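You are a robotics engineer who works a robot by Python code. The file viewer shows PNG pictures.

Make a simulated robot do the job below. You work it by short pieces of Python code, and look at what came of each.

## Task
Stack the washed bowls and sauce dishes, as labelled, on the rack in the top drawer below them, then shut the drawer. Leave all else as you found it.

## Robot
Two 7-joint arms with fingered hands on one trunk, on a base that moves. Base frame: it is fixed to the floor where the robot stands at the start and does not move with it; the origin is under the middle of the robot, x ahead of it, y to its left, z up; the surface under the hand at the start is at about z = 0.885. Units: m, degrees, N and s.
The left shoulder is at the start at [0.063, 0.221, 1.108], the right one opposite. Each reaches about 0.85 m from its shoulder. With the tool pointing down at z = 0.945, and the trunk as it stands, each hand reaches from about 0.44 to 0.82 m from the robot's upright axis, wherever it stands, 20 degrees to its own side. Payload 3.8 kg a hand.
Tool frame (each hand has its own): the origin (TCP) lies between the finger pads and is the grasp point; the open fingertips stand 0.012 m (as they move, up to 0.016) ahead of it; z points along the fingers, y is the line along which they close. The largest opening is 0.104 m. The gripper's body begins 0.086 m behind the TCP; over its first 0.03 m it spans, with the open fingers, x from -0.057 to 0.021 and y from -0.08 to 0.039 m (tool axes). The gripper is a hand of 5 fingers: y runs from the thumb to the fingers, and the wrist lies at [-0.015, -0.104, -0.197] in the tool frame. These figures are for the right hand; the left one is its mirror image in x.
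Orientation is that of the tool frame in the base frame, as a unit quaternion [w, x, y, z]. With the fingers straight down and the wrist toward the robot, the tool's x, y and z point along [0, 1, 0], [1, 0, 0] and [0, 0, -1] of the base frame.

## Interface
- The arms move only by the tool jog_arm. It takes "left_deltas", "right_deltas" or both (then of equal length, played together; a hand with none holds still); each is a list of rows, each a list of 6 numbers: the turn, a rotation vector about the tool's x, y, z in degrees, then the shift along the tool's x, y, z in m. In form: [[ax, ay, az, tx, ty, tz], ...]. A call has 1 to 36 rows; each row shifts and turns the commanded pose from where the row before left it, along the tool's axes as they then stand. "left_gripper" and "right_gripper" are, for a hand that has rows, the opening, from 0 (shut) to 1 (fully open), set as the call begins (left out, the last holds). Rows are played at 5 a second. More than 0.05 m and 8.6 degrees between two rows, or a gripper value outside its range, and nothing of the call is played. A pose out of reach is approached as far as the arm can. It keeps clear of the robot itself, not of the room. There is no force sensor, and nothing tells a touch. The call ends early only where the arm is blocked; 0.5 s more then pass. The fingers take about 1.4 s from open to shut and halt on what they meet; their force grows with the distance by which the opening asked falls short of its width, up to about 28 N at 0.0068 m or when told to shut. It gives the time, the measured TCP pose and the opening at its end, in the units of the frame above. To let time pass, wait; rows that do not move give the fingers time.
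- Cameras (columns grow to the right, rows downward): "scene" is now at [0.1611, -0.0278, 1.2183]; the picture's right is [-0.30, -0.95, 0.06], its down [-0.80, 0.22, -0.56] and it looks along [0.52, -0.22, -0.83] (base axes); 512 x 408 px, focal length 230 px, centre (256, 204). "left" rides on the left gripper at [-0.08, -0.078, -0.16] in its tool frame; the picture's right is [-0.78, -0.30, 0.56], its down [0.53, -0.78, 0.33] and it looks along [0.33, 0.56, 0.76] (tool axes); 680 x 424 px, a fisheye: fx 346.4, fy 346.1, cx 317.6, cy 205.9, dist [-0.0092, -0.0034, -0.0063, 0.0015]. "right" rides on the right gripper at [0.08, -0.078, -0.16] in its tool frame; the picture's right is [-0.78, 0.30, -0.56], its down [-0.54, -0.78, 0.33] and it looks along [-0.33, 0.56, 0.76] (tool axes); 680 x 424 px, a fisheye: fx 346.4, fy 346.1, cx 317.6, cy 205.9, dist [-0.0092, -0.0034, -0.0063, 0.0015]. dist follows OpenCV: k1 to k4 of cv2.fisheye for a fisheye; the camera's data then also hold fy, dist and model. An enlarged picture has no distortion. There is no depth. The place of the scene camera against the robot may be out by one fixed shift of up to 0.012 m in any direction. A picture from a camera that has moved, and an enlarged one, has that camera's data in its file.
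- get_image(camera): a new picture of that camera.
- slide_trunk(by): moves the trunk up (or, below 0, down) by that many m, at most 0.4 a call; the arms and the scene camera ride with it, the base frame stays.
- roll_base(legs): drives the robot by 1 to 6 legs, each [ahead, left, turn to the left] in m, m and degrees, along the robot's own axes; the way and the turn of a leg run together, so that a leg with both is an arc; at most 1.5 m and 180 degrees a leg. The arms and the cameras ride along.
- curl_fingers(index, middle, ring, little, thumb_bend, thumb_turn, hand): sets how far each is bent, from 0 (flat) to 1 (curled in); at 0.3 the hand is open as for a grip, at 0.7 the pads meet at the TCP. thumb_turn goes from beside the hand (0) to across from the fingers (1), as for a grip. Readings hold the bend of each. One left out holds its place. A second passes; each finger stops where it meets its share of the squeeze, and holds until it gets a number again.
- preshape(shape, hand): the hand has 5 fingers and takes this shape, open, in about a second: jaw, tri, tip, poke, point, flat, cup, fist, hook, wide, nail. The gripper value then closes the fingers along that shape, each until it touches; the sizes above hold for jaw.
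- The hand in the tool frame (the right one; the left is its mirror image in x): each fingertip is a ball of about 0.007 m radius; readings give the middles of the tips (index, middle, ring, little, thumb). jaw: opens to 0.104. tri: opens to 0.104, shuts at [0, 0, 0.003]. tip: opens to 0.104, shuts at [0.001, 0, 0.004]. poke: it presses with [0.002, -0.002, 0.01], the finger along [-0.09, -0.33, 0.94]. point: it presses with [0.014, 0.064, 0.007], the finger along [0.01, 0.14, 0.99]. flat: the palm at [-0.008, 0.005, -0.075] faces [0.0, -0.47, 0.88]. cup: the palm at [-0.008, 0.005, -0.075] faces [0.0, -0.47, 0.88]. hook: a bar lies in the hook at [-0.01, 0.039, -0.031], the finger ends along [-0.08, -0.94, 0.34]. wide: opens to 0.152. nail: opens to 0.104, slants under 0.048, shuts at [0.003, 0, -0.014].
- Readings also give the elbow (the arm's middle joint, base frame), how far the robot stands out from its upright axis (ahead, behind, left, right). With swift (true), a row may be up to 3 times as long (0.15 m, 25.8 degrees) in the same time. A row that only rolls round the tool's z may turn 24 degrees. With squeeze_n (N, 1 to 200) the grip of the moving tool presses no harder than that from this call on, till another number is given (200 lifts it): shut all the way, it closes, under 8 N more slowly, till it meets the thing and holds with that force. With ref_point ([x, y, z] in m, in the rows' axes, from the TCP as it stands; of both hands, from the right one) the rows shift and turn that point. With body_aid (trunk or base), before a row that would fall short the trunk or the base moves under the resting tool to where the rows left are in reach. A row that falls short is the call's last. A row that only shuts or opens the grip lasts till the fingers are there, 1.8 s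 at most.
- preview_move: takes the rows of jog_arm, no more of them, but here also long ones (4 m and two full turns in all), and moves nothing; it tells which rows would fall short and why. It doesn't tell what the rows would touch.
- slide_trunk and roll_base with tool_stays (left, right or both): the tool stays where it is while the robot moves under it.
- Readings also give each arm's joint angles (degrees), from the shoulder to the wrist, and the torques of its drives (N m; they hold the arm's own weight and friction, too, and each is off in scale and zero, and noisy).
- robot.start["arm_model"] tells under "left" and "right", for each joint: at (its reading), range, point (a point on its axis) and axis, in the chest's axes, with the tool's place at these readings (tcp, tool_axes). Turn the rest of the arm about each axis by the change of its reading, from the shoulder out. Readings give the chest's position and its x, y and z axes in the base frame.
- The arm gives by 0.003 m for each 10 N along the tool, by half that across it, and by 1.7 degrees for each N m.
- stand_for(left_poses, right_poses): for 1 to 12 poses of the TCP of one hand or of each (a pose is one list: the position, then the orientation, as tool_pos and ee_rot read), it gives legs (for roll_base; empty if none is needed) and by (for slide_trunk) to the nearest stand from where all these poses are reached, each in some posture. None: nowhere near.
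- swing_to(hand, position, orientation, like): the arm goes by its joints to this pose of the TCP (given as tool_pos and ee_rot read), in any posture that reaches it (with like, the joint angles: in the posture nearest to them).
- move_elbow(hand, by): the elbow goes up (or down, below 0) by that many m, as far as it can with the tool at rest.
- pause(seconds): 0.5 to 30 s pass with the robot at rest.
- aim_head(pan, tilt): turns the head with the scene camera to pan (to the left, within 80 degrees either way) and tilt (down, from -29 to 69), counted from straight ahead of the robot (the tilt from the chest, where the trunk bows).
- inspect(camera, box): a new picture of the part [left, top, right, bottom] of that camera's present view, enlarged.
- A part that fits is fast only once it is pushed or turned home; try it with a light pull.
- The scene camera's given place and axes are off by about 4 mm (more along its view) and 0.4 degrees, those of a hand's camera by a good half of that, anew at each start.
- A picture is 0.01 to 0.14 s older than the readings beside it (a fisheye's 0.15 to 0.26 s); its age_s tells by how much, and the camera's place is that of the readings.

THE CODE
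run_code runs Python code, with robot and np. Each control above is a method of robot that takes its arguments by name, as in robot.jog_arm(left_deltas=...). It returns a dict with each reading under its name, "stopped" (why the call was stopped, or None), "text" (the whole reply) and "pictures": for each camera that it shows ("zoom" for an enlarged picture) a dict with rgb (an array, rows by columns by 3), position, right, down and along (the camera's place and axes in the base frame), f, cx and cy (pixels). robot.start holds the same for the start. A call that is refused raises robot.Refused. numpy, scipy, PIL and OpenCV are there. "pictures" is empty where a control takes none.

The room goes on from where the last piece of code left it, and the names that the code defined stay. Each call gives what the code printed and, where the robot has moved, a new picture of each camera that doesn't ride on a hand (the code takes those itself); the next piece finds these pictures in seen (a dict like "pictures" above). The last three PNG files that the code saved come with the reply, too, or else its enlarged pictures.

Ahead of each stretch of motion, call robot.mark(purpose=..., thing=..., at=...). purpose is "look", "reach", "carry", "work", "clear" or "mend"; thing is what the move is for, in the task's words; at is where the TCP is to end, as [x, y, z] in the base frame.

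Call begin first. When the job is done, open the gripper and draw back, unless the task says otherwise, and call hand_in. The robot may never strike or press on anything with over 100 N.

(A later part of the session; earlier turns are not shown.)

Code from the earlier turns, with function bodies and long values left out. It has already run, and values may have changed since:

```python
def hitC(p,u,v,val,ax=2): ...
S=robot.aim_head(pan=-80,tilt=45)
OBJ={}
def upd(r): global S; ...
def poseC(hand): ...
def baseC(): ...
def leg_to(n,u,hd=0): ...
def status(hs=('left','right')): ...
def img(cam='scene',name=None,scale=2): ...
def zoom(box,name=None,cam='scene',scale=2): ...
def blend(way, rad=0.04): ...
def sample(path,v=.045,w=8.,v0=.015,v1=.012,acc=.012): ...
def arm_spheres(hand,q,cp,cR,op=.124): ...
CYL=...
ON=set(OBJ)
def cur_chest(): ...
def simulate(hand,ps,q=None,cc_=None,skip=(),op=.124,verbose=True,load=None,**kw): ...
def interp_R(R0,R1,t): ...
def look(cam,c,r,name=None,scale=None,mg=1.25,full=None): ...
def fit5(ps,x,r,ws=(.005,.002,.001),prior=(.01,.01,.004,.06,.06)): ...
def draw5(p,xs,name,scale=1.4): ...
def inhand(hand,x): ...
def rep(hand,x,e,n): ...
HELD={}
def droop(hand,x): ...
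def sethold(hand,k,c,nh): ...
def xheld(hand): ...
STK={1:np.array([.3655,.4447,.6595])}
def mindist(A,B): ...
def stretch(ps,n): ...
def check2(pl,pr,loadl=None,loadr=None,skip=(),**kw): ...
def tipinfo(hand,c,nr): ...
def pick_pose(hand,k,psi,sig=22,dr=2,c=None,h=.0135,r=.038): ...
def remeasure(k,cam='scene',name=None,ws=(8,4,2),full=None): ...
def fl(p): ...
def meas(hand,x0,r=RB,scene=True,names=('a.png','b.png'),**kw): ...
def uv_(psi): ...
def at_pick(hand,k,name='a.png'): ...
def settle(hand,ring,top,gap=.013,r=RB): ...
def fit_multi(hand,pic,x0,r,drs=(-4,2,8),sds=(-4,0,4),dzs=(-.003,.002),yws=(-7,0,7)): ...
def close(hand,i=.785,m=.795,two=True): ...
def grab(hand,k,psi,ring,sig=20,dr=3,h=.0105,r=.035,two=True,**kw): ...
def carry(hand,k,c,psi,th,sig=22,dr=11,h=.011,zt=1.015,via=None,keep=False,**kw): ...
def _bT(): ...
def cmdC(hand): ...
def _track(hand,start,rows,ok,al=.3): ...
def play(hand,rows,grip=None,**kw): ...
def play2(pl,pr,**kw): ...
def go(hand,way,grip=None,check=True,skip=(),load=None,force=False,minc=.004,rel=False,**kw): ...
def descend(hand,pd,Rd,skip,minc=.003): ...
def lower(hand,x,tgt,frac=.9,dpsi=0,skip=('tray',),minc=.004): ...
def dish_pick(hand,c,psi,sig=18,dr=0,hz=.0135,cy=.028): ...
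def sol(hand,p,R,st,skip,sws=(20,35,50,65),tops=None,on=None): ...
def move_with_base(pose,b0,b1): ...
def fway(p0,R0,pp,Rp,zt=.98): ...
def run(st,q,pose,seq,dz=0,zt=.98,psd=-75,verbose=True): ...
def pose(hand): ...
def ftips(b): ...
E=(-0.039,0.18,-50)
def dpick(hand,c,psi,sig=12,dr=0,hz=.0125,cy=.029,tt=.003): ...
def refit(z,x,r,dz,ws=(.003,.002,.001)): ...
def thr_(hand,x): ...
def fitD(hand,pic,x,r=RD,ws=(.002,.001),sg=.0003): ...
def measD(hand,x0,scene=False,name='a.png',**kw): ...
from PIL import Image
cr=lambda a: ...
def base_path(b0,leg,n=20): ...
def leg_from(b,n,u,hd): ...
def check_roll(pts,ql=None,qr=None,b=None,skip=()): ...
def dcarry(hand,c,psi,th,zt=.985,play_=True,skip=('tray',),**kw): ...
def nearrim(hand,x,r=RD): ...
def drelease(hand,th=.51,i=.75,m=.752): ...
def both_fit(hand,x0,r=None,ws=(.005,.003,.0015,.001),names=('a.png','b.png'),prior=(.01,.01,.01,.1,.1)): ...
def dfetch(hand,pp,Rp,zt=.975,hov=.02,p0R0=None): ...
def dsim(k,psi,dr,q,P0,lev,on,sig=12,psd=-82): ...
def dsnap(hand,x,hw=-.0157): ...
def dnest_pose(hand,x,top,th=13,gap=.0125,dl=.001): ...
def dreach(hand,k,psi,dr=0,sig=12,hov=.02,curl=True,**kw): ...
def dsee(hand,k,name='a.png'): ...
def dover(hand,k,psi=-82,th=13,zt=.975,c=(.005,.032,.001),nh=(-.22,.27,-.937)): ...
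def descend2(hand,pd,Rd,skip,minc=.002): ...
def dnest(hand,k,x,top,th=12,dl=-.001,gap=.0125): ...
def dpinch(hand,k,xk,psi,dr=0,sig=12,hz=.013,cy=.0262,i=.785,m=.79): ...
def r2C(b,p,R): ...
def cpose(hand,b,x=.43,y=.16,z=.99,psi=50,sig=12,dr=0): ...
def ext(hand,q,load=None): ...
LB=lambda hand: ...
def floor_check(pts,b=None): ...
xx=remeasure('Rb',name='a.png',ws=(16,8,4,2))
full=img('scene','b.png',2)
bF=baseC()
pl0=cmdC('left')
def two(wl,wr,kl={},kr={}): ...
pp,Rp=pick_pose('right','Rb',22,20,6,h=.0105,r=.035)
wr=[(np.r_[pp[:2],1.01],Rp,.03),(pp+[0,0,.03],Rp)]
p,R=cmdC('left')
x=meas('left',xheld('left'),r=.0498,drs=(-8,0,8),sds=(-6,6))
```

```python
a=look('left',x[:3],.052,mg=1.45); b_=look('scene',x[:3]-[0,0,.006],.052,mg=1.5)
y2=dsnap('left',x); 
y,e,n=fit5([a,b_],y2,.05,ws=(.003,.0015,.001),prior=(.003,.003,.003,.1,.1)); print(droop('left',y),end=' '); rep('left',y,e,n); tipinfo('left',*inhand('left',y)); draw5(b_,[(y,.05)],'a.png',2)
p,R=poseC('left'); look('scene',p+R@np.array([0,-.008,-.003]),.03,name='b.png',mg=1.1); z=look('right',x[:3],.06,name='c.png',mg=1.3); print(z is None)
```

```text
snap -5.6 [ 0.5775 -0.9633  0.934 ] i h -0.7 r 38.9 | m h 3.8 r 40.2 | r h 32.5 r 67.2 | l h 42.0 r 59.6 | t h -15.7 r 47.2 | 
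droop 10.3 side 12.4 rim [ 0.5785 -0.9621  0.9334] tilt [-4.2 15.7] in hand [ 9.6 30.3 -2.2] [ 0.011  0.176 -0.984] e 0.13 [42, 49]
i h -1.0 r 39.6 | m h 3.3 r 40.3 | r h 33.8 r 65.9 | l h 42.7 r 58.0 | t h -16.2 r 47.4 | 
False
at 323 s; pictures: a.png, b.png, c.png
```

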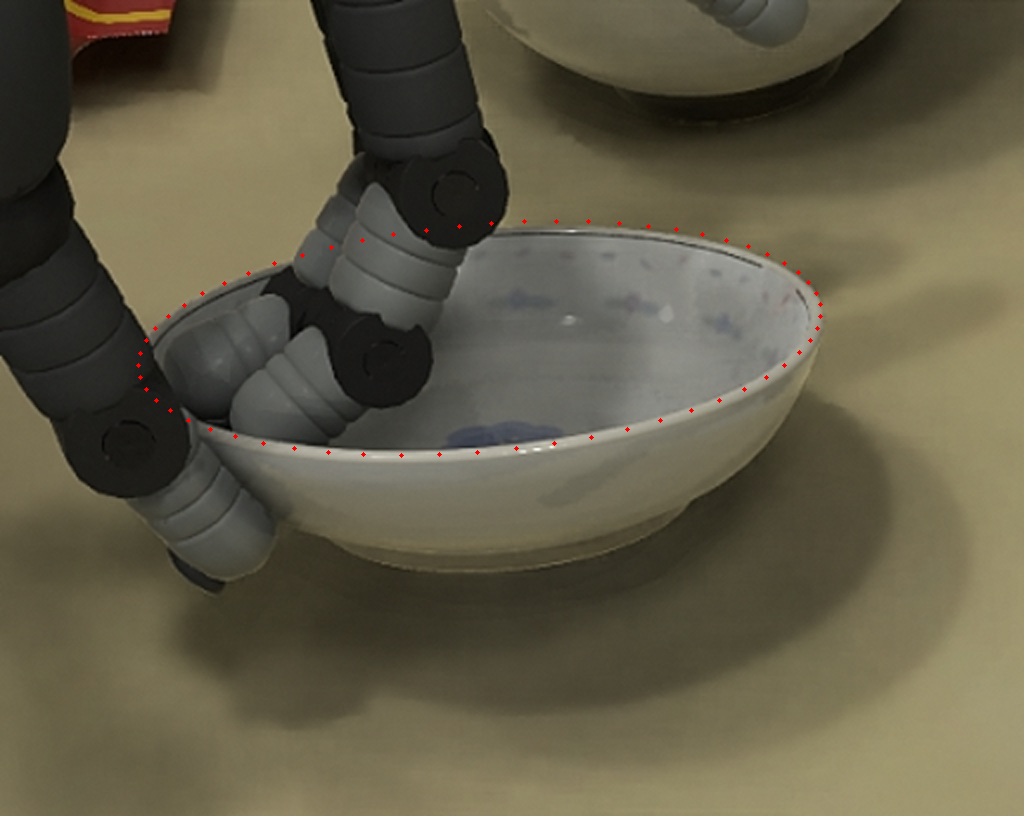

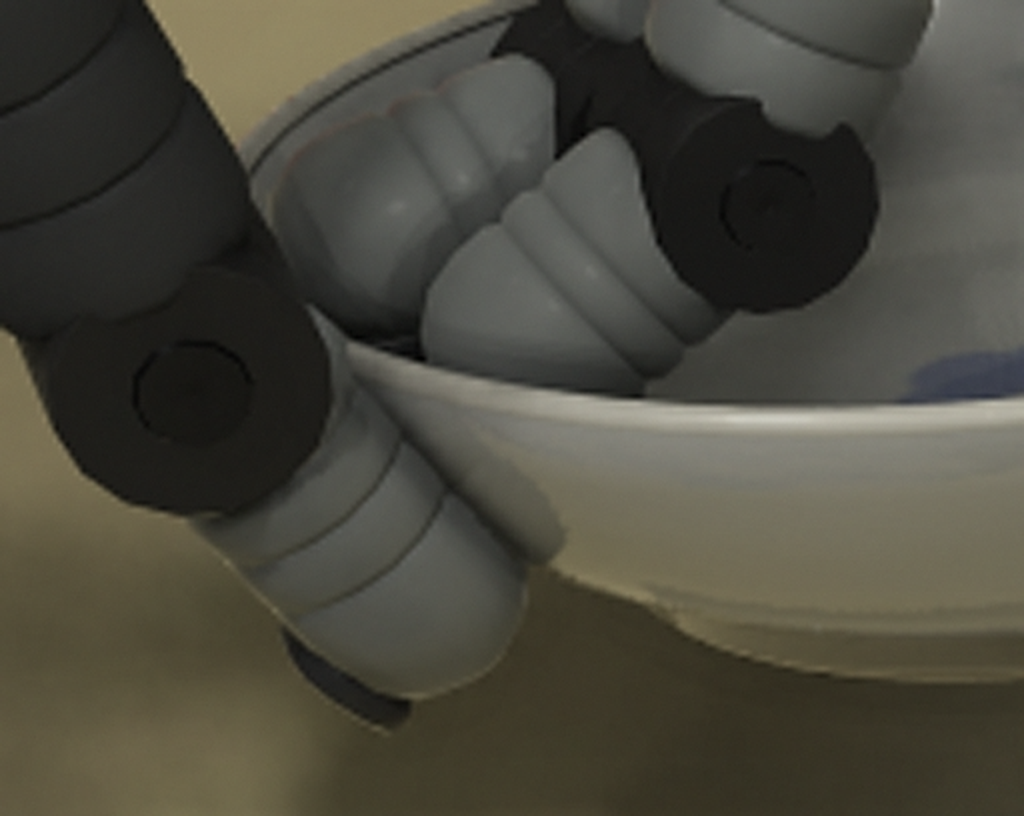

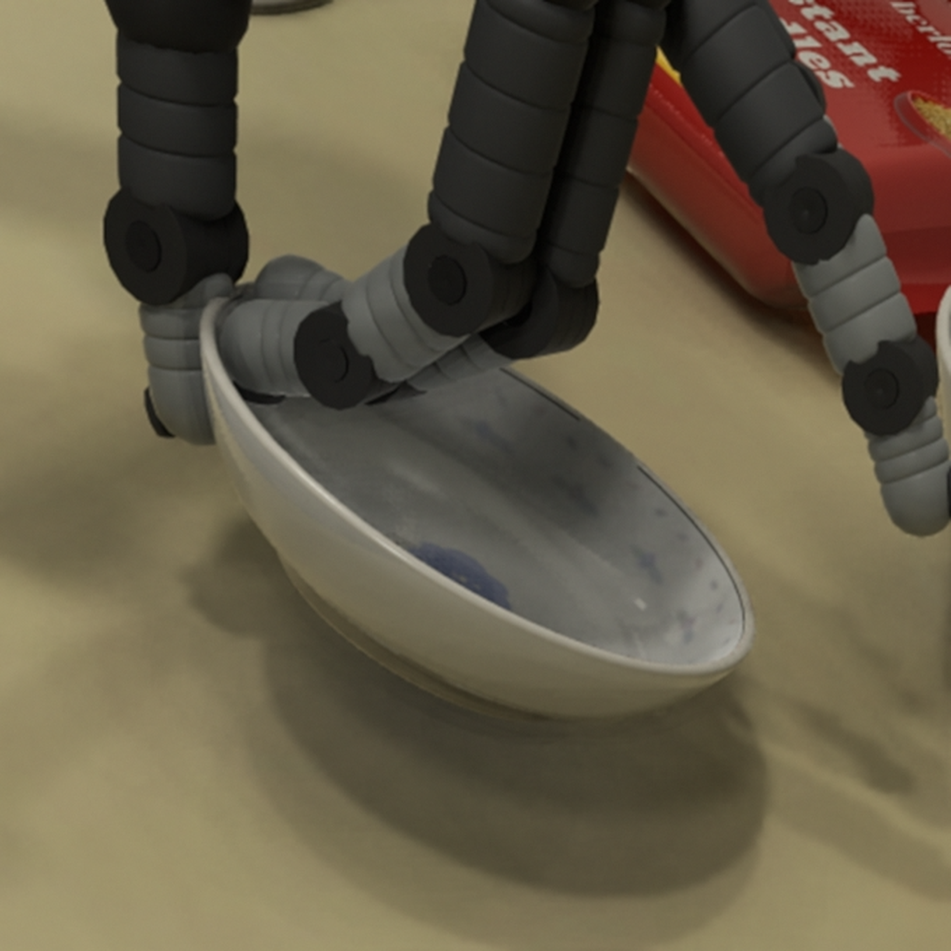

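```python
sethold('left','dR',*inhand('left',y))
robot.mark(purpose='reach',thing='bowl with blue flower',at=fl(pp))
upd(robot.curl_fingers(hand='right',index=.735,middle=.745,ring=0,little=0,thumb_bend=.5,thumb_turn=1)); print(S['right_bend'],S['right_fingertips'])
pl0=cmdC('left'); pc,Rc=cpose('left',bF,.435,.26,.99,50,sig=10)
pl,pr=two([(np.r_[pl0[0][:2]-[.005,0],.975],pl0[1],.03),(pc,Rc)],wr,dict(v=.03,v0=.008,acc=.008),dict(v1=.008,v=.04))
if check2(pl,pr,loadl=HELD['left']['load'],skip=('Rb','counter')):
    play2(pl,pr); status(); xk=at_pick('right','Rb'); print(np.degrees(xk[3:]).round(1))
    print(S['left_bend'],np.round(np.array(S['left_fingertips'])[[0,1,4]]*1000,1).tolist()); x=meas('left',xheld('left'),r=.0498,scene=False,names=('b.png',),drs=(-3,3),sds=(-3,3))
```

```text
[0.73, 0.74, 0.78, 0.8, 0.55, 1.0] [[0.0058, 0.0012, -0.0003], [-0.0099, -0.0008, -0.0032], [-0.0275, 0.0037, -0.0267], [-0.0374, 0.0005, -0.0369], [0.0002, -0.0336, 0.0036]]
  rows 16 clear 84 cabR sph 28 row 0 | load 62 cabR 0| err 0.1 | lim j4 28 | dq 3 | q [ 50.  81. -24. 116. 110. -75. -15.] elb [ 0.09 -0.75  1.08]
  rows 16 clear 75 pot sph 35 row 13 | load 9000 None None| err 0.1 | lim j2 5 | dq 14 | q [ 92. -17. -62.  36.  47. -55.  46.] elb [ 0.42 -1.32  1.08]
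  between 55 row 11
   track left [ 1.5 -1.4  0.4] [ 0.28 -0.15  0.16]
   track right [ 0.1 -0.8  1.3] [-0.07 -0.   -0.05]
t 328.1 base [ 0.0741 -1.2745 11.3411] chest [ 0.0982 -1.2689  1.1162] stopped None
left [ 0.4511 -0.9354  0.9904] y [ 0.78 -0.62 -0.  ] z [-0.11 -0.13 -0.99] open 0.0038 q [51.6, 80.6, -24.7, 116.2, 109.8, -75.0, -14.3] elb [ 0.096 -0.752  1.082]
right [ 0.6937 -0.9296  0.9546] y [0.92 0.37 0.1 ] z [-0.04  0.35 -0.93] open 0.0195 q [100.5, -14.6, -85.1, 35.9, 69.2, -48.8, 51.3] elb [ 0.428 -1.327  1.112]
Rb seen [ 0.725  -0.924   0.9408] d [ 0.8 -0.6 -0.2] e 0.06 [46] in hand [-11.8  29.6  13.5]
i h 16.8 r 32.8 | m h 13.2 r 32.1 | r h 33.6 r 73.1 | l h 37.0 r 69.6 | t h 7.0 r 64.7 | 
[0.2 0.2]
[0.77, 0.79, 0.0, 0.01, 0.67, 1.0] [[-5.4, -5.9, -7.8], [10.8, -9.8, -11.9], [-0.9, -18.1, 4.5]]
droop 12.1 side 11.6 score 34 rim [ 0.4801 -0.9463  0.9872] tilt [-1.6 16.8] in hand [10.  29.5  1.5] [ 0.037  0.209 -0.977] e 0.08 [40]
i h 1.2 r 39.7 | m h 5.0 r 41.2 | r h 40.3 r 64.4 | l h 48.9 r 55.8 | t h -13.2 r 47.1 |
at 328 s; pictures: scene, a.png, b.png
```

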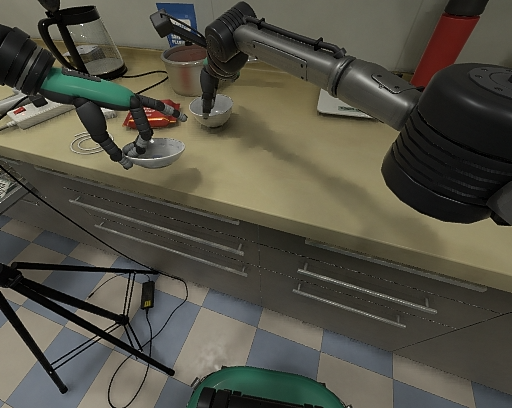

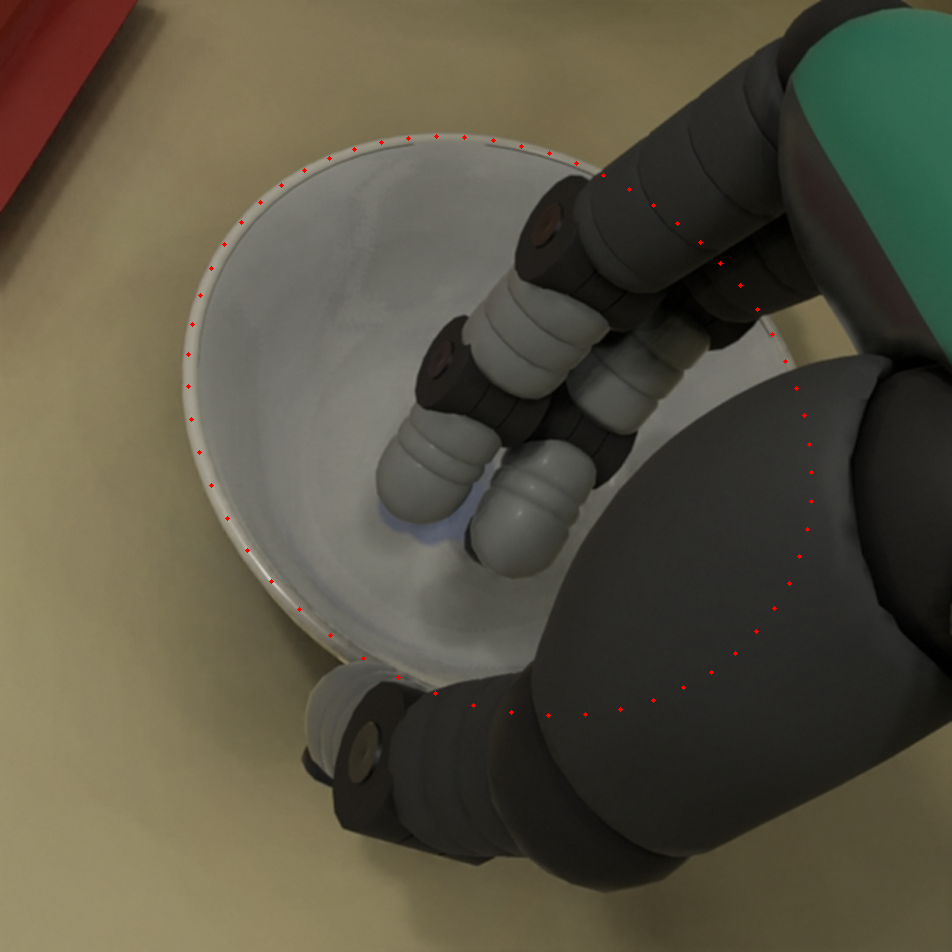

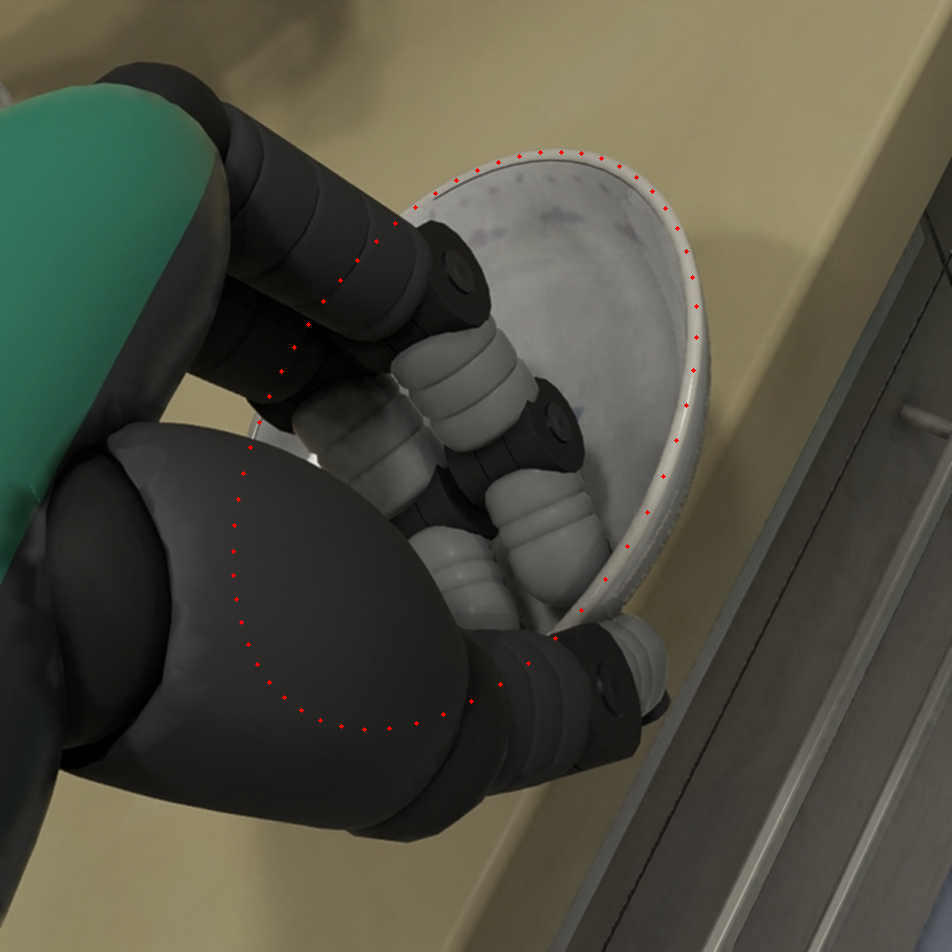

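```python
sethold('left','dR',*inhand('left',dsnap('left',x))); print(S['right_bend'])
OBJ['Rb'][:2]=xk[:2]; pp,Rp=pick_pose('right','Rb',22,20,6,h=.0108,r=.035); want=Rp.T@(OBJ['Rb'][:3]-pp); print(want)
go('right',[(pp,Rp)],skip=('Rb',),v=.014,v1=.005,v0=.01,minc=.002); print(pp,poseC('right')[0])
xk=at_pick('right','Rb'); c,nr=inhand('right',xk); d=c-want; print('off',(d*1000).round(1),'tilt',np.degrees(xk[3:]).round(1))
if abs(d[1])<.003 and abs(d[0])<.005 and abs(d[2])<.0025 and np.degrees(np.hypot(*xk[3:]))<3:
    close('right',two=False); print(poseC('right')[0]); xk=at_pick('right','Rb','b.png'); print(np.degrees(xk[3:]).round(1))
else: print('NOT CLOSED')
```

```text
snap -4.0 [ 0.4778 -0.9459  0.9904] i h -1.3 r 36.6 | m h 2.5 r 38.7 | r h 37.8 r 67.4 | l h 46.4 r 58.9 | t h -15.7 r 44.2 | 
[0.73, 0.74, 0.0, 0.0, 0.49, 1.0]
[-0.0009  0.0319 -0.0162]
  rows 3 clear 24 counter sph 28 row 2 | load 9000 None None| err 0.1 | lim j2 8 | dq 1 | q [ 97. -15. -87.  35.  68. -46.  52.] elb [ 0.43 -1.32  1.1 ]
[ 0.6945 -0.9293  0.923 ] [ 0.6931 -0.9303  0.9245]
Rb seen [ 0.7239 -0.9225  0.937 ] d [-1.1  1.5 -4. ] e 0.07 [51] in hand [ -0.8  32.6 -10.2]
i h -9.4 r 32.4 | m h -13.0 r 32.8 | r h 8.8 r 74.0 | l h 10.6 r 71.3 | t h -19.2 r 64.8 | 
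off [0.1 0.7 6. ] tilt [0.1 0.1]
NOT CLOSED
at 329 s; pictures: scene, a.png
```

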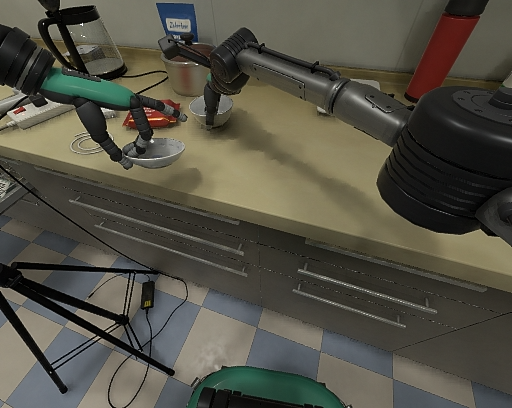

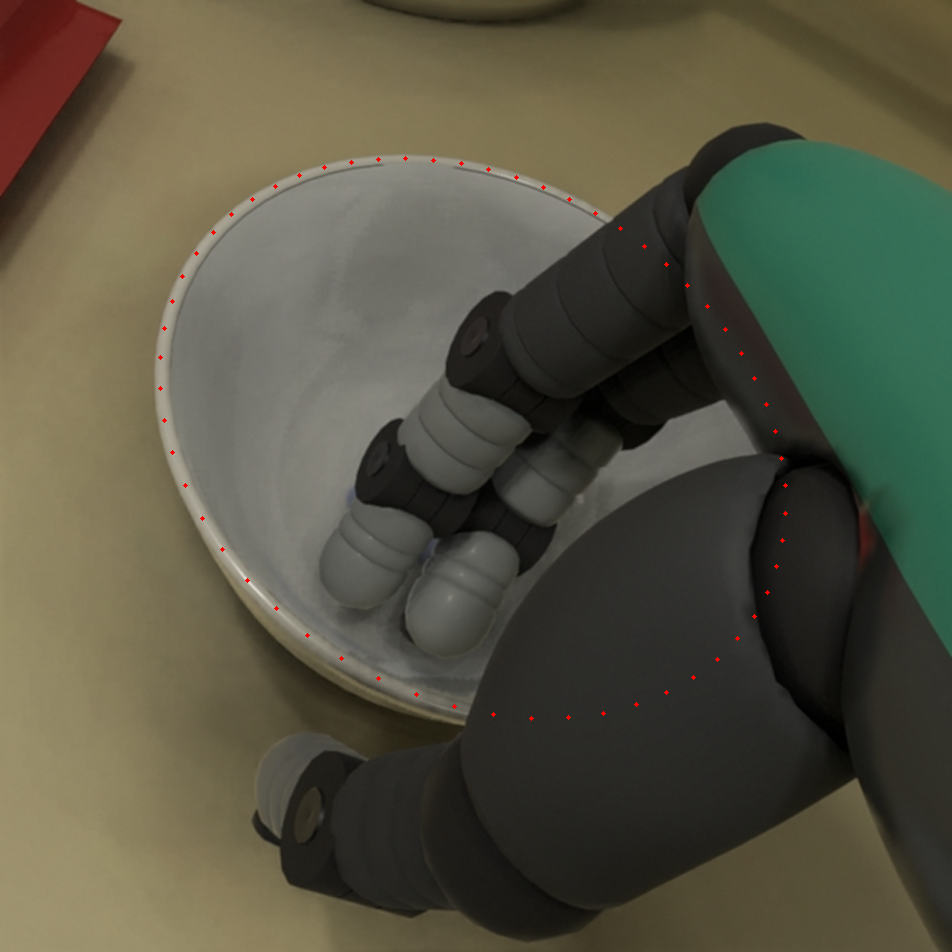

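```python
xk=at_pick('right','Rb'); c,nr=inhand('right',xk); d=c-want; print('off',(d*1000).round(1),'tilt',np.degrees(xk[3:]).round(1),poseC('right')[0])
xs=remeasure('Rb',name='b.png')
```

```text
Rb seen [ 0.7239 -0.9225  0.937 ] d [-1.1  1.5 -4. ] e 0.08 [51] in hand [ -0.8  32.6 -10.2]
i h -9.4 r 32.3 | m h -13.0 r 32.8 | r h 8.8 r 74.0 | l h 10.6 r 71.3 | t h -19.2 r 64.8 | 
off [0.1 0.7 6. ] tilt [0.1 0.1] [ 0.6931 -0.9303  0.9245]
Rb scene [ 0.7244 -0.9225] was [ 0.725 -0.924] d [-0.6  1.5] e 0.62 [55]
at 329 s; pictures: a.png, b.png
```

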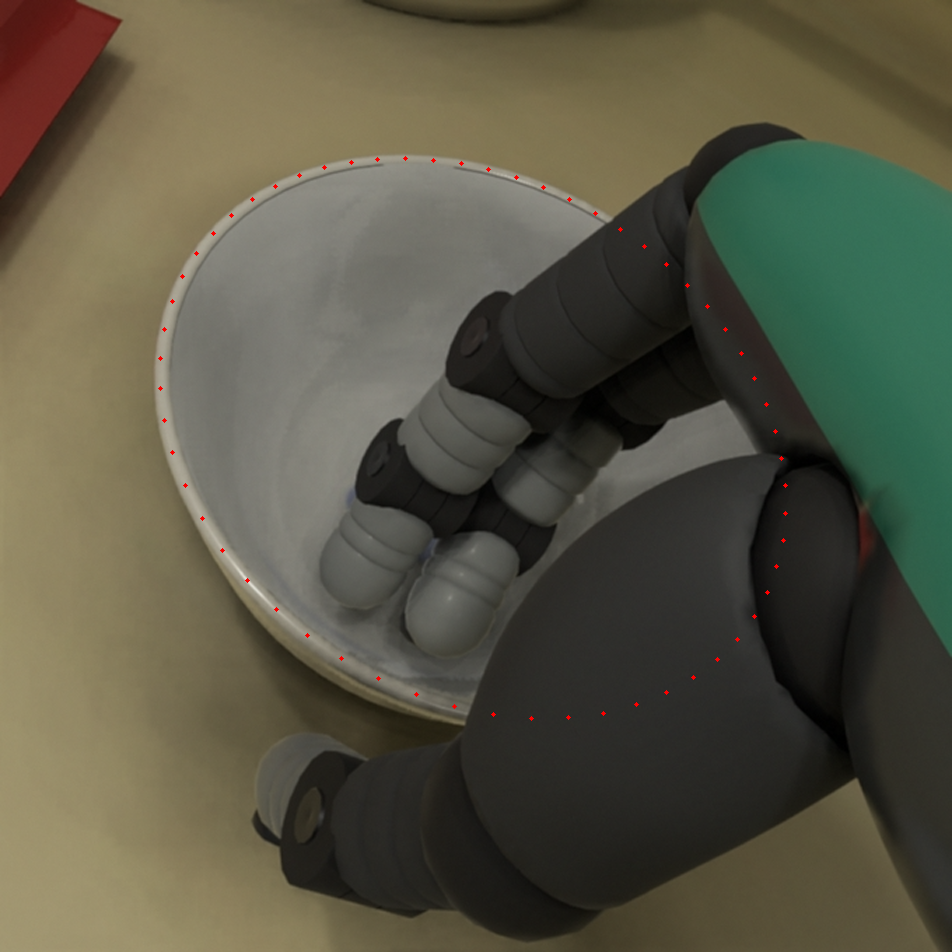

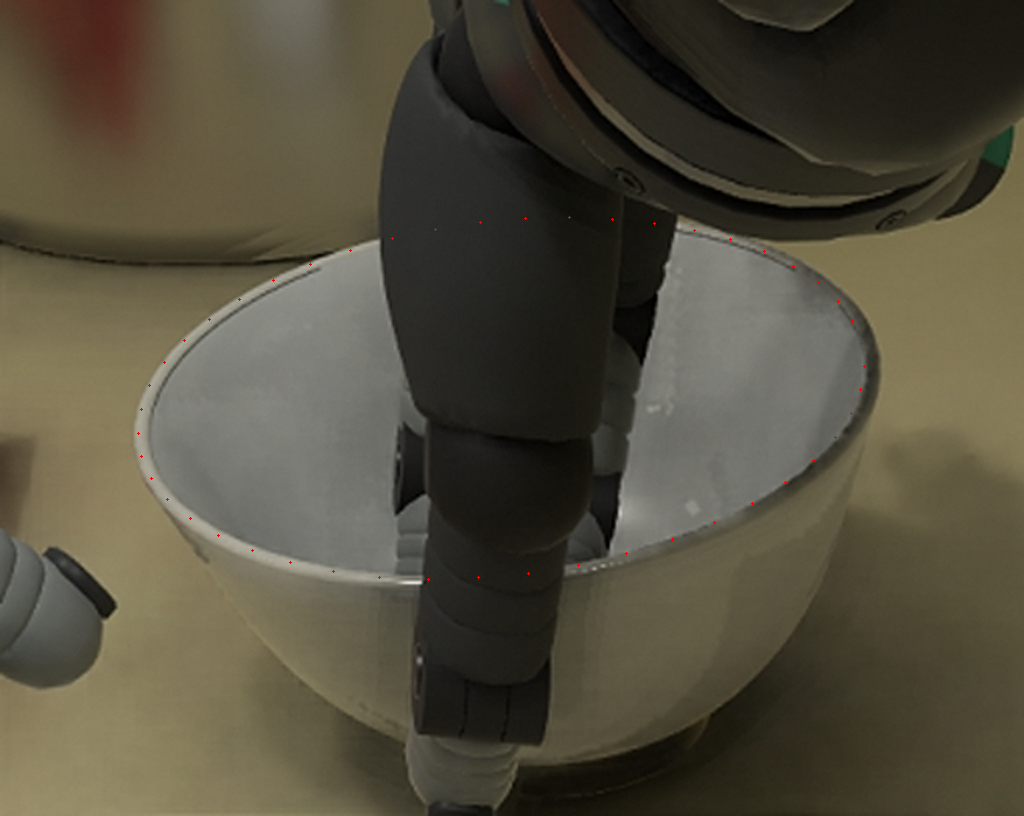

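```python
close('right',two=False); print(poseC('right')[0]); xk=at_pick('right','Rb','a.png'); print(np.degrees(xk[3:]).round(1)); look('left',OBJ['Rb'][:3]-[0,0,.02],.07,name='b.png')
```

```text
330.3 [0.74, 0.76, 0.0, 0.0, 0.71, 1.0] [[6.8, -0.3, -3.2], [-10.3, -1.9, -8.9], [0.3, -13.6, 5.1]]
[ 0.6939 -0.9302  0.9252]
Rb seen [ 0.7297 -0.9274  0.9456] d [ 4.8 -3.4  4.6] e 0.06 [52] in hand [ -4.4  36.2 -19.6]
i h -16.4 r 38.1 | m h -17.0 r 36.2 | r h 3.0 r 68.5 | l h 4.3 r 64.2 | t h -28.1 r 48.2 | 
[-0.3  1.9]
at 330 s; pictures: scene, a.png, b.png
```

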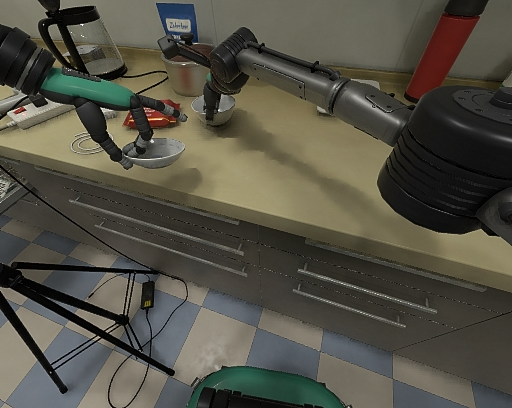

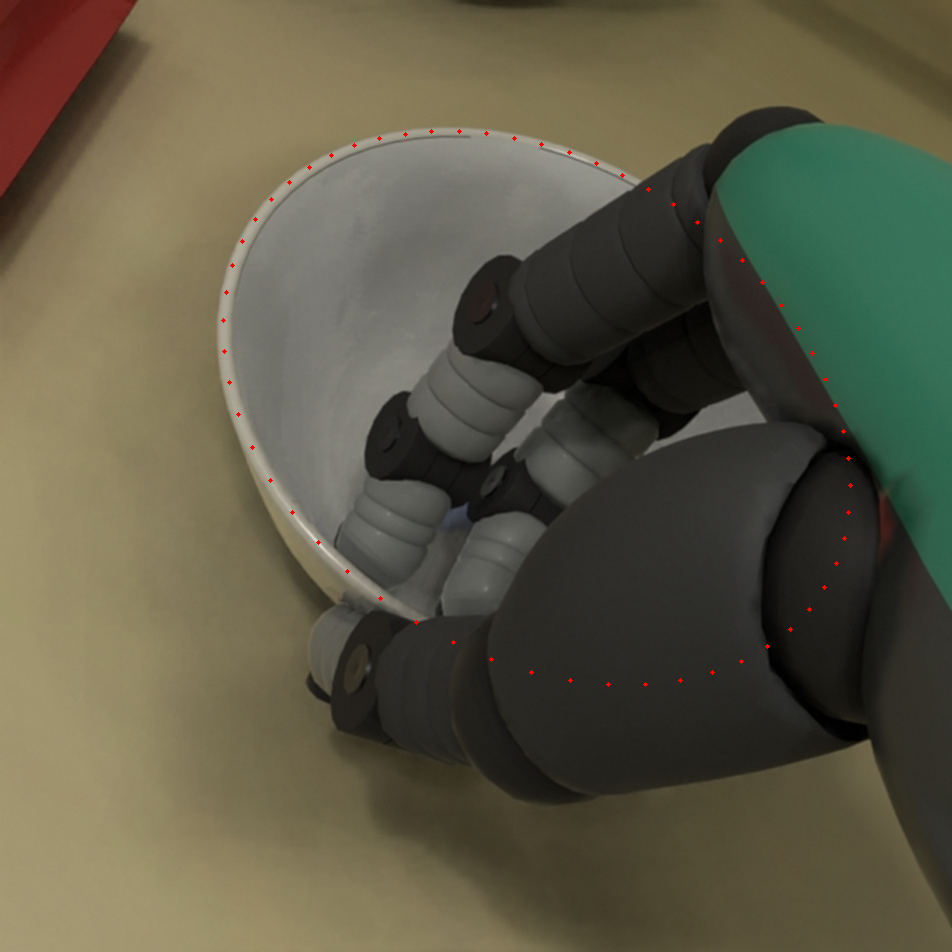

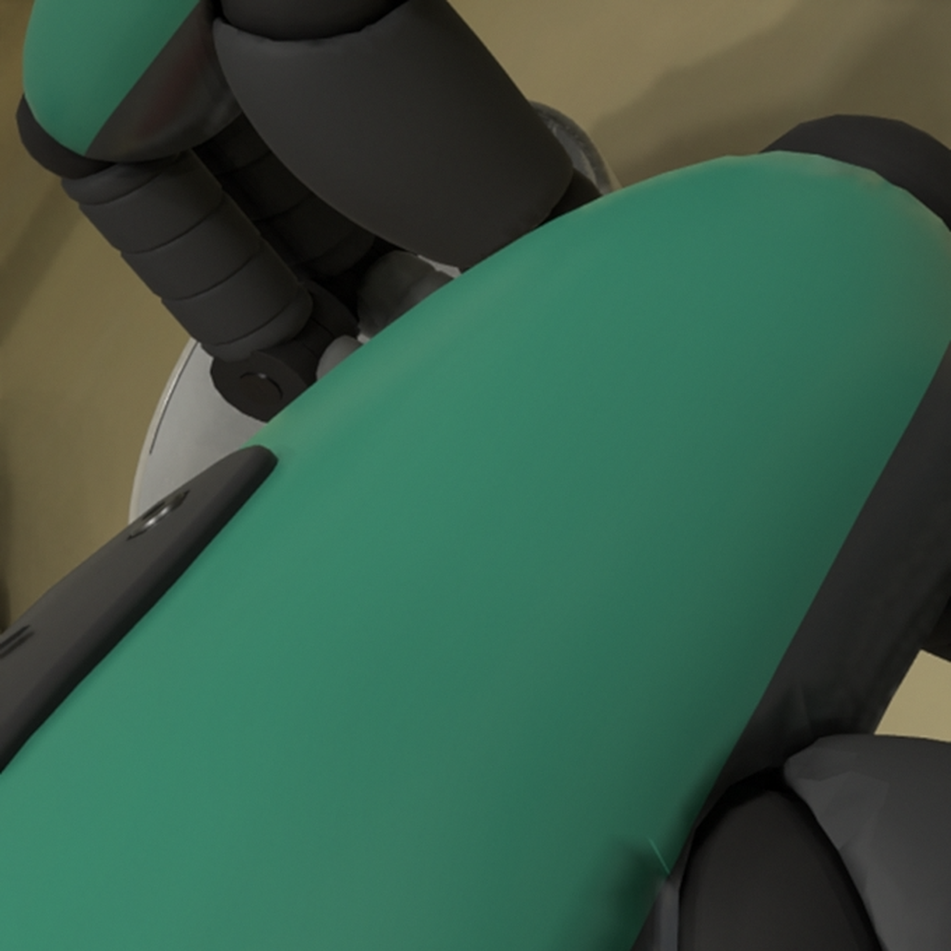

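```python
sethold('right','Rb',*inhand('right',xk)); ON.discard('Rb')
robot.mark(purpose='carry',thing='bowl with blue flower',at=fl(STK[1]+[-.02,-.025,.018]))
p,R=cmdC('right'); go('right',[(p+[-.006,-.006,.04],R)],skip=('Rb',),v=.014,v1=.005,v0=.008)
print(S['right_bend'],np.round(np.array(S['right_fingertips'])[[0,1,4]]*1000,1).tolist())
xr=meas('right',xheld('right'),drs=(0,10,20),sds=(-6,6))
```

```text
rows 4 clear 29 counter sph 28 row 0 | load 9000 None None| err 0.1 | lim j2 9 | dq 2 | q [101. -11. -85.  42.  68. -50.  55.] elb [ 0.44 -1.34  1.11]
[0.74, 0.76, 0.0, 0.0, 0.71, 1.0] [[6.8, 0.4, -2.1], [-10.3, -1.9, -8.9], [0.3, -13.6, 5.1]]
droop 10.3 side -1.4 score 39 rim [ 0.7281 -0.9318  0.9731] tilt [-2.5 10.1] in hand [-8.1 39.2 -8.4] [ 0.306  0.271 -0.912] e 0.07 [44]
i h -11.7 r 40.4 | m h -11.3 r 39.6 | r h 22.9 r 62.0 | l h 21.2 r 60.1 | t h -24.0 r 49.6 | 
  scene droop 9.4 side -0.2 rim [ 0.7349 -0.927   0.9699] tilt [-3.4  8.7] in hand [-7.7 46.9 -4. ] [ 0.328  0.256 -0.909] e 0.14 [54]
at 331 s; pictures: scene, a.png, b.png
```

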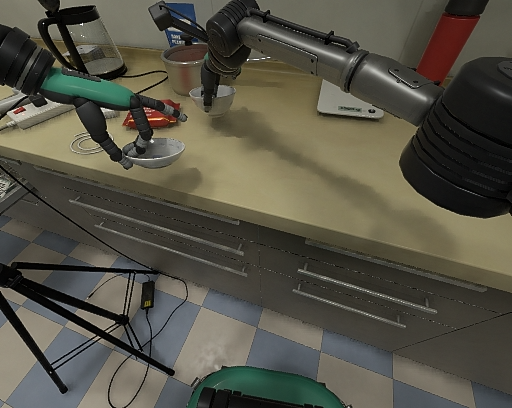

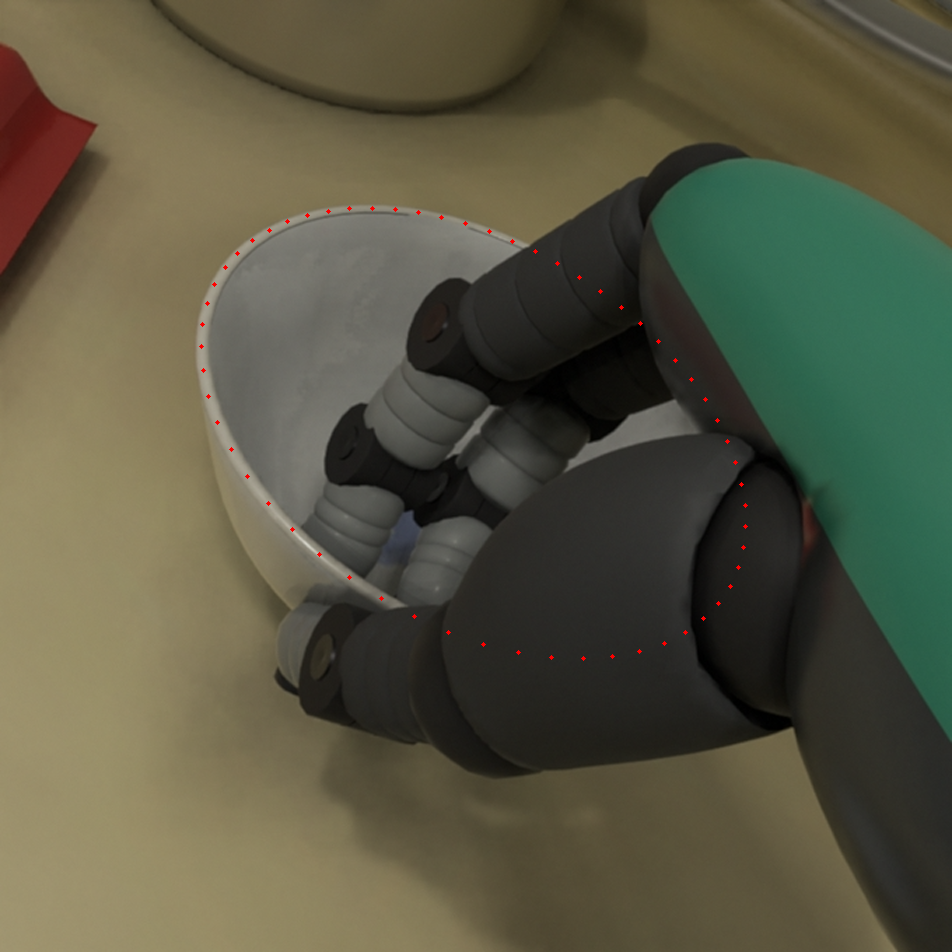

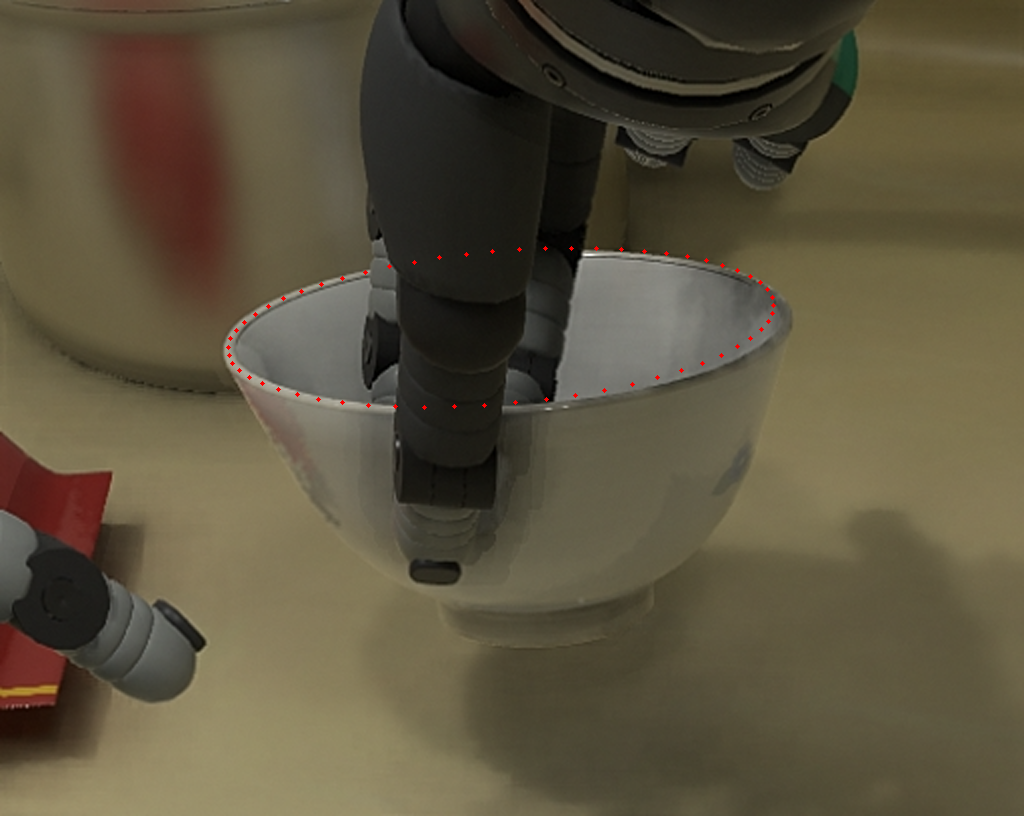

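```python
sethold('right','Rb',*inhand('right',xr))
p0,R0=cmdC('right'); pc,Rc=cpose('right',bF,.43,.17,1.01,50,sig=20,dr=6)
if go('right',[(np.r_[p0[:2]+[-.02,-.04],1.01],interp_R(R0,Rc,.1),.04),(pc,Rc)],load=HELD['right']['load'],v=.036,v0=.008,acc=.009):
    status(); print(S['stands out'],ext('left',np.array(S['left_joint angles']),HELD['left']['load']),ext('right',np.array(S['right_joint angles']),HELD['right']['load']))
    xr=meas('right',xheld('right'),scene=False,drs=(-3,3),sds=(-3,3))
    x=meas('left',xheld('left'),r=.0498,scene=False,names=('b.png',),drs=(-3,3),sds=(-3,3))
    route=[(-.40,-1.13,0),(-.405,-.08,0),E]; floor_check(route); legs=check_roll(route)
```

```text
rows 17 clear 68 counter sph 28 row 0 | load 32 counter 0| err 0.1 | lim j2 12 | dq 10 | q [ 89.  78. -65. 119. 118. -62.  -5.] elb [ 0.32 -1.74  1.1 ]
   track right [ 2.9 -0.2 -1.5] [0.3  0.05 0.01]
t 335.2 base [ 0.0741 -1.2745 11.3411] chest [ 0.0961 -1.2689  1.1185] stopped None
left [ 0.4511 -0.9355  0.9904] y [ 0.78 -0.62 -0.  ] z [-0.11 -0.13 -0.99] open 0.0038 q [51.3, 80.5, -25.0, 116.2, 109.7, -74.7, -14.5] elb [ 0.097 -0.751  1.081]
right [ 0.5321 -1.3567  1.0085] y [0.51 0.86 0.1 ] z [-0.25  0.26 -0.93] open 0.0022 q [87.7, 77.9, -64.6, 118.5, 118.3, -62.1, -5.4] elb [ 0.317 -1.735  1.104]
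[0.539, 0.318, 0.578, 0.571] ahead 0.54 side 0.56 back 0.03 sw 76 ahead 0.54 side 0.55 back 0.04 sw 82
droop 9.6 side -2.1 score 43 rim [ 0.5621 -1.3272  1.014 ] tilt [-7.2  6.7] in hand [-9.6 41.1 -4.9] [ 0.3    0.267 -0.916] e 0.04 [46]
i h -8.5 r 43.1 | m h -8.0 r 42.4 | r h 25.9 r 59.3 | l h 24.5 r 58.3 | t h -20.8 r 52.5 | 
droop 11.5 side 12.1 score 35 rim [ 0.4816 -0.9473  0.9842] tilt [-2.3 16.7] in hand [10.6 31.3  4.4] [ 0.046  0.197 -0.979] e 0.07 [42]
i h 3.9 r 42.1 | m h 7.9 r 43.5 | r h 42.2 r 62.2 | l h 51.2 r 53.8 | t h -10.4 r 49.6 | 
(-0.4, -1.13, 0) {'foot3': 0.1, 'loop2': 0.17, 'tleg': 0.08, 'tleg2': 0.08, 'cab': 0.17, 'cab3': 0.12}
(-0.405, -0.08, 0) {'foot1': 0.13, 'loop1': 0.14, 'loop3': 0.19, 'tleg': 0.08, 'tleg2': 0.08, 'tleg3': 0.07}
(-0.039, 0.18, -50) {'foot1': 0.14, 'tleg3': 0.07}
[ -0.458   0.191 -11.341] drawer margin 9000 {'left': (68, 'counter', 'load'), 'right': (71, 'counter', 'load')}
[-0.005  1.05   0.   ] drawer margin 398 {'left': (78, 'pole', np.int64(38)), 'right': (80, 'pole', np.int64(35))}
[  0.229   0.403 -50.   ] drawer margin -0 {'left': (71, 'counter', 'load'), 'right': (152, 'panel', 'load')}
at 335 s; pictures: scene, a.png, b.png
```

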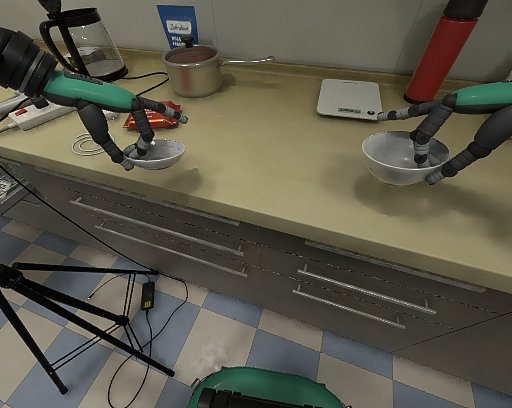

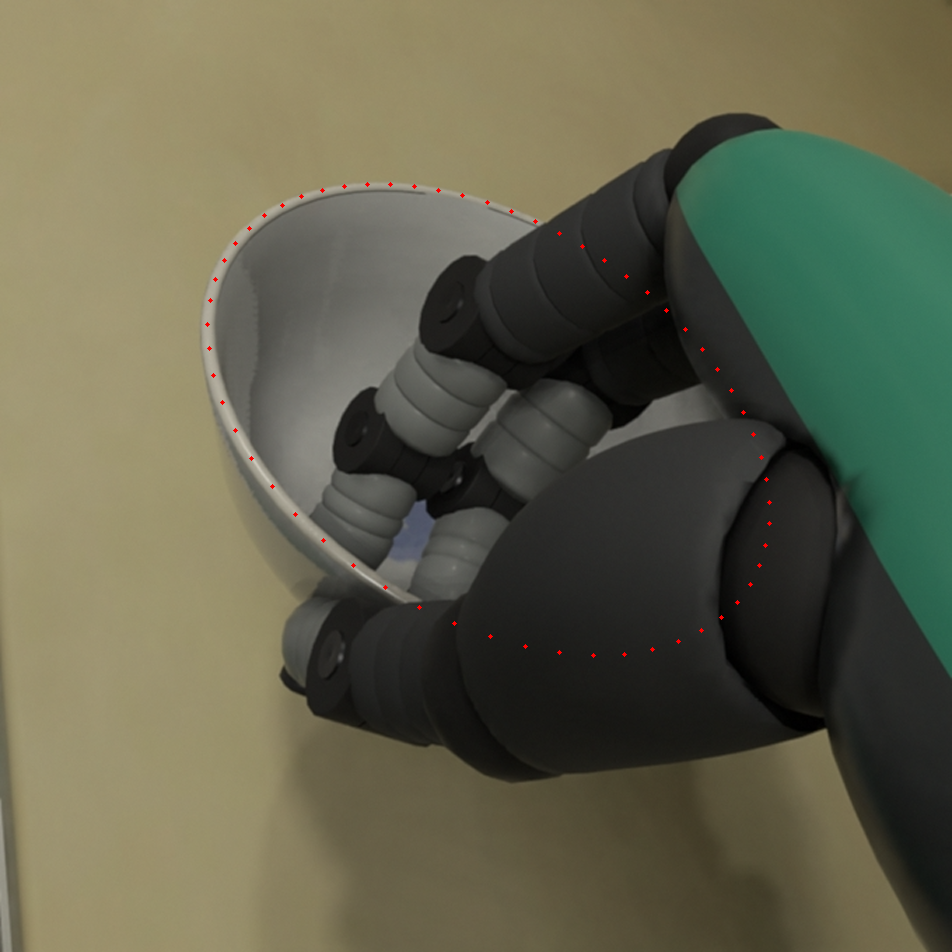

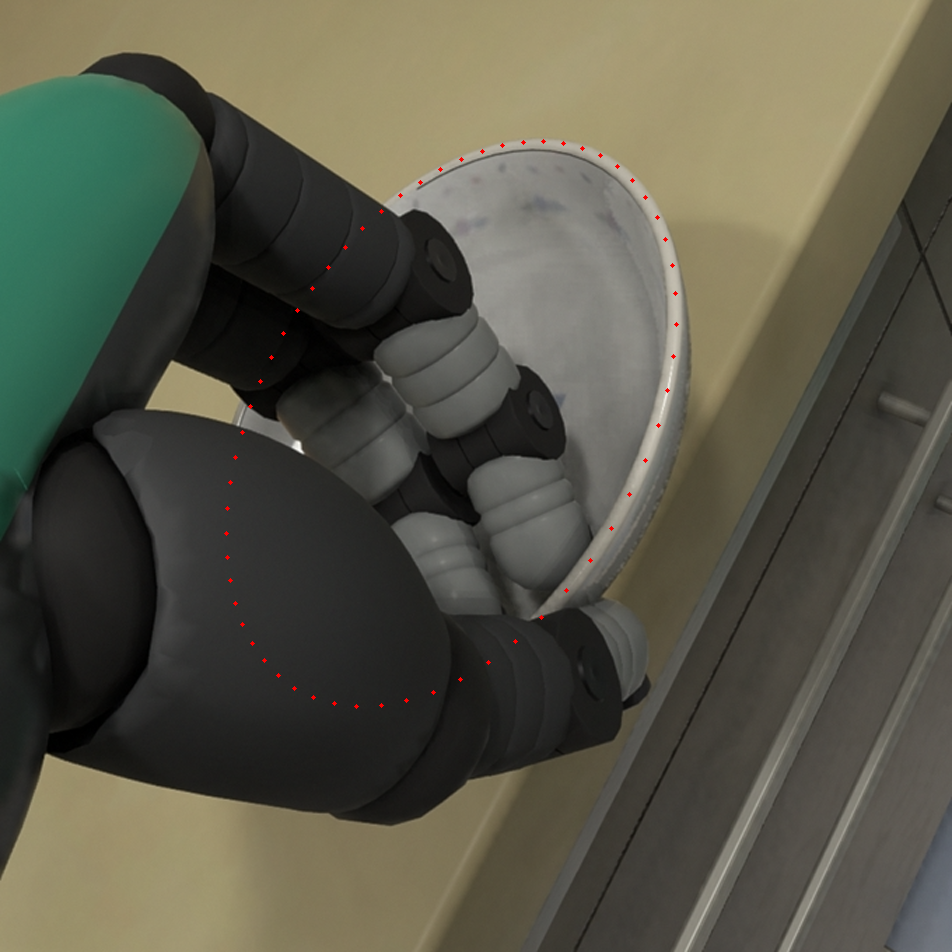

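```python
GB={'left':[235,150,400,350],'right':[240,140,405,340]}
def gref(): return {hd:np.asarray(zoom(GB[hd],None,hd)['rgb'],np.uint8) for hd in ('left','right') if hd in HELD}
def gcmp(ref,name='a.png'):
    now=gref(); Image.fromarray(np.vstack([np.hstack([ref[hd],now[hd]]) for hd in now])).save(name)
    for hd in now: print(hd,S[hd+'_bend'],np.round(np.array(S[hd+'_fingertips'])[[0,1,4]]*1000,1).tolist())
REF=gref()
robot.mark(purpose='carry',thing='sauce dish and bowl with blue flower',at=fl(STK[5]+[-.012,.033,.019]))
upd(robot.roll_base(legs=[leg_to(-.395,-1.13,0)])); print(baseC(),S['time'],S['stands out']); gcmp(REF)
```

```text
[-0.4043 -1.1285  0.2411] 338.4 [0.54, 0.382, 0.577, 0.572]
left [0.77, 0.79, 0.0, 0.01, 0.67, 1.0] [[-5.4, -5.9, -7.8], [10.8, -9.8, -11.9], [-0.9, -18.1, 4.5]]
right [0.74, 0.76, 0.0, 0.0, 0.71, 1.0] [[6.8, 0.4, -2.1], [-10.3, -1.9, -8.9], [0.3, -13.6, 5.1]]
at 338 s; pictures: scene, a.png
```

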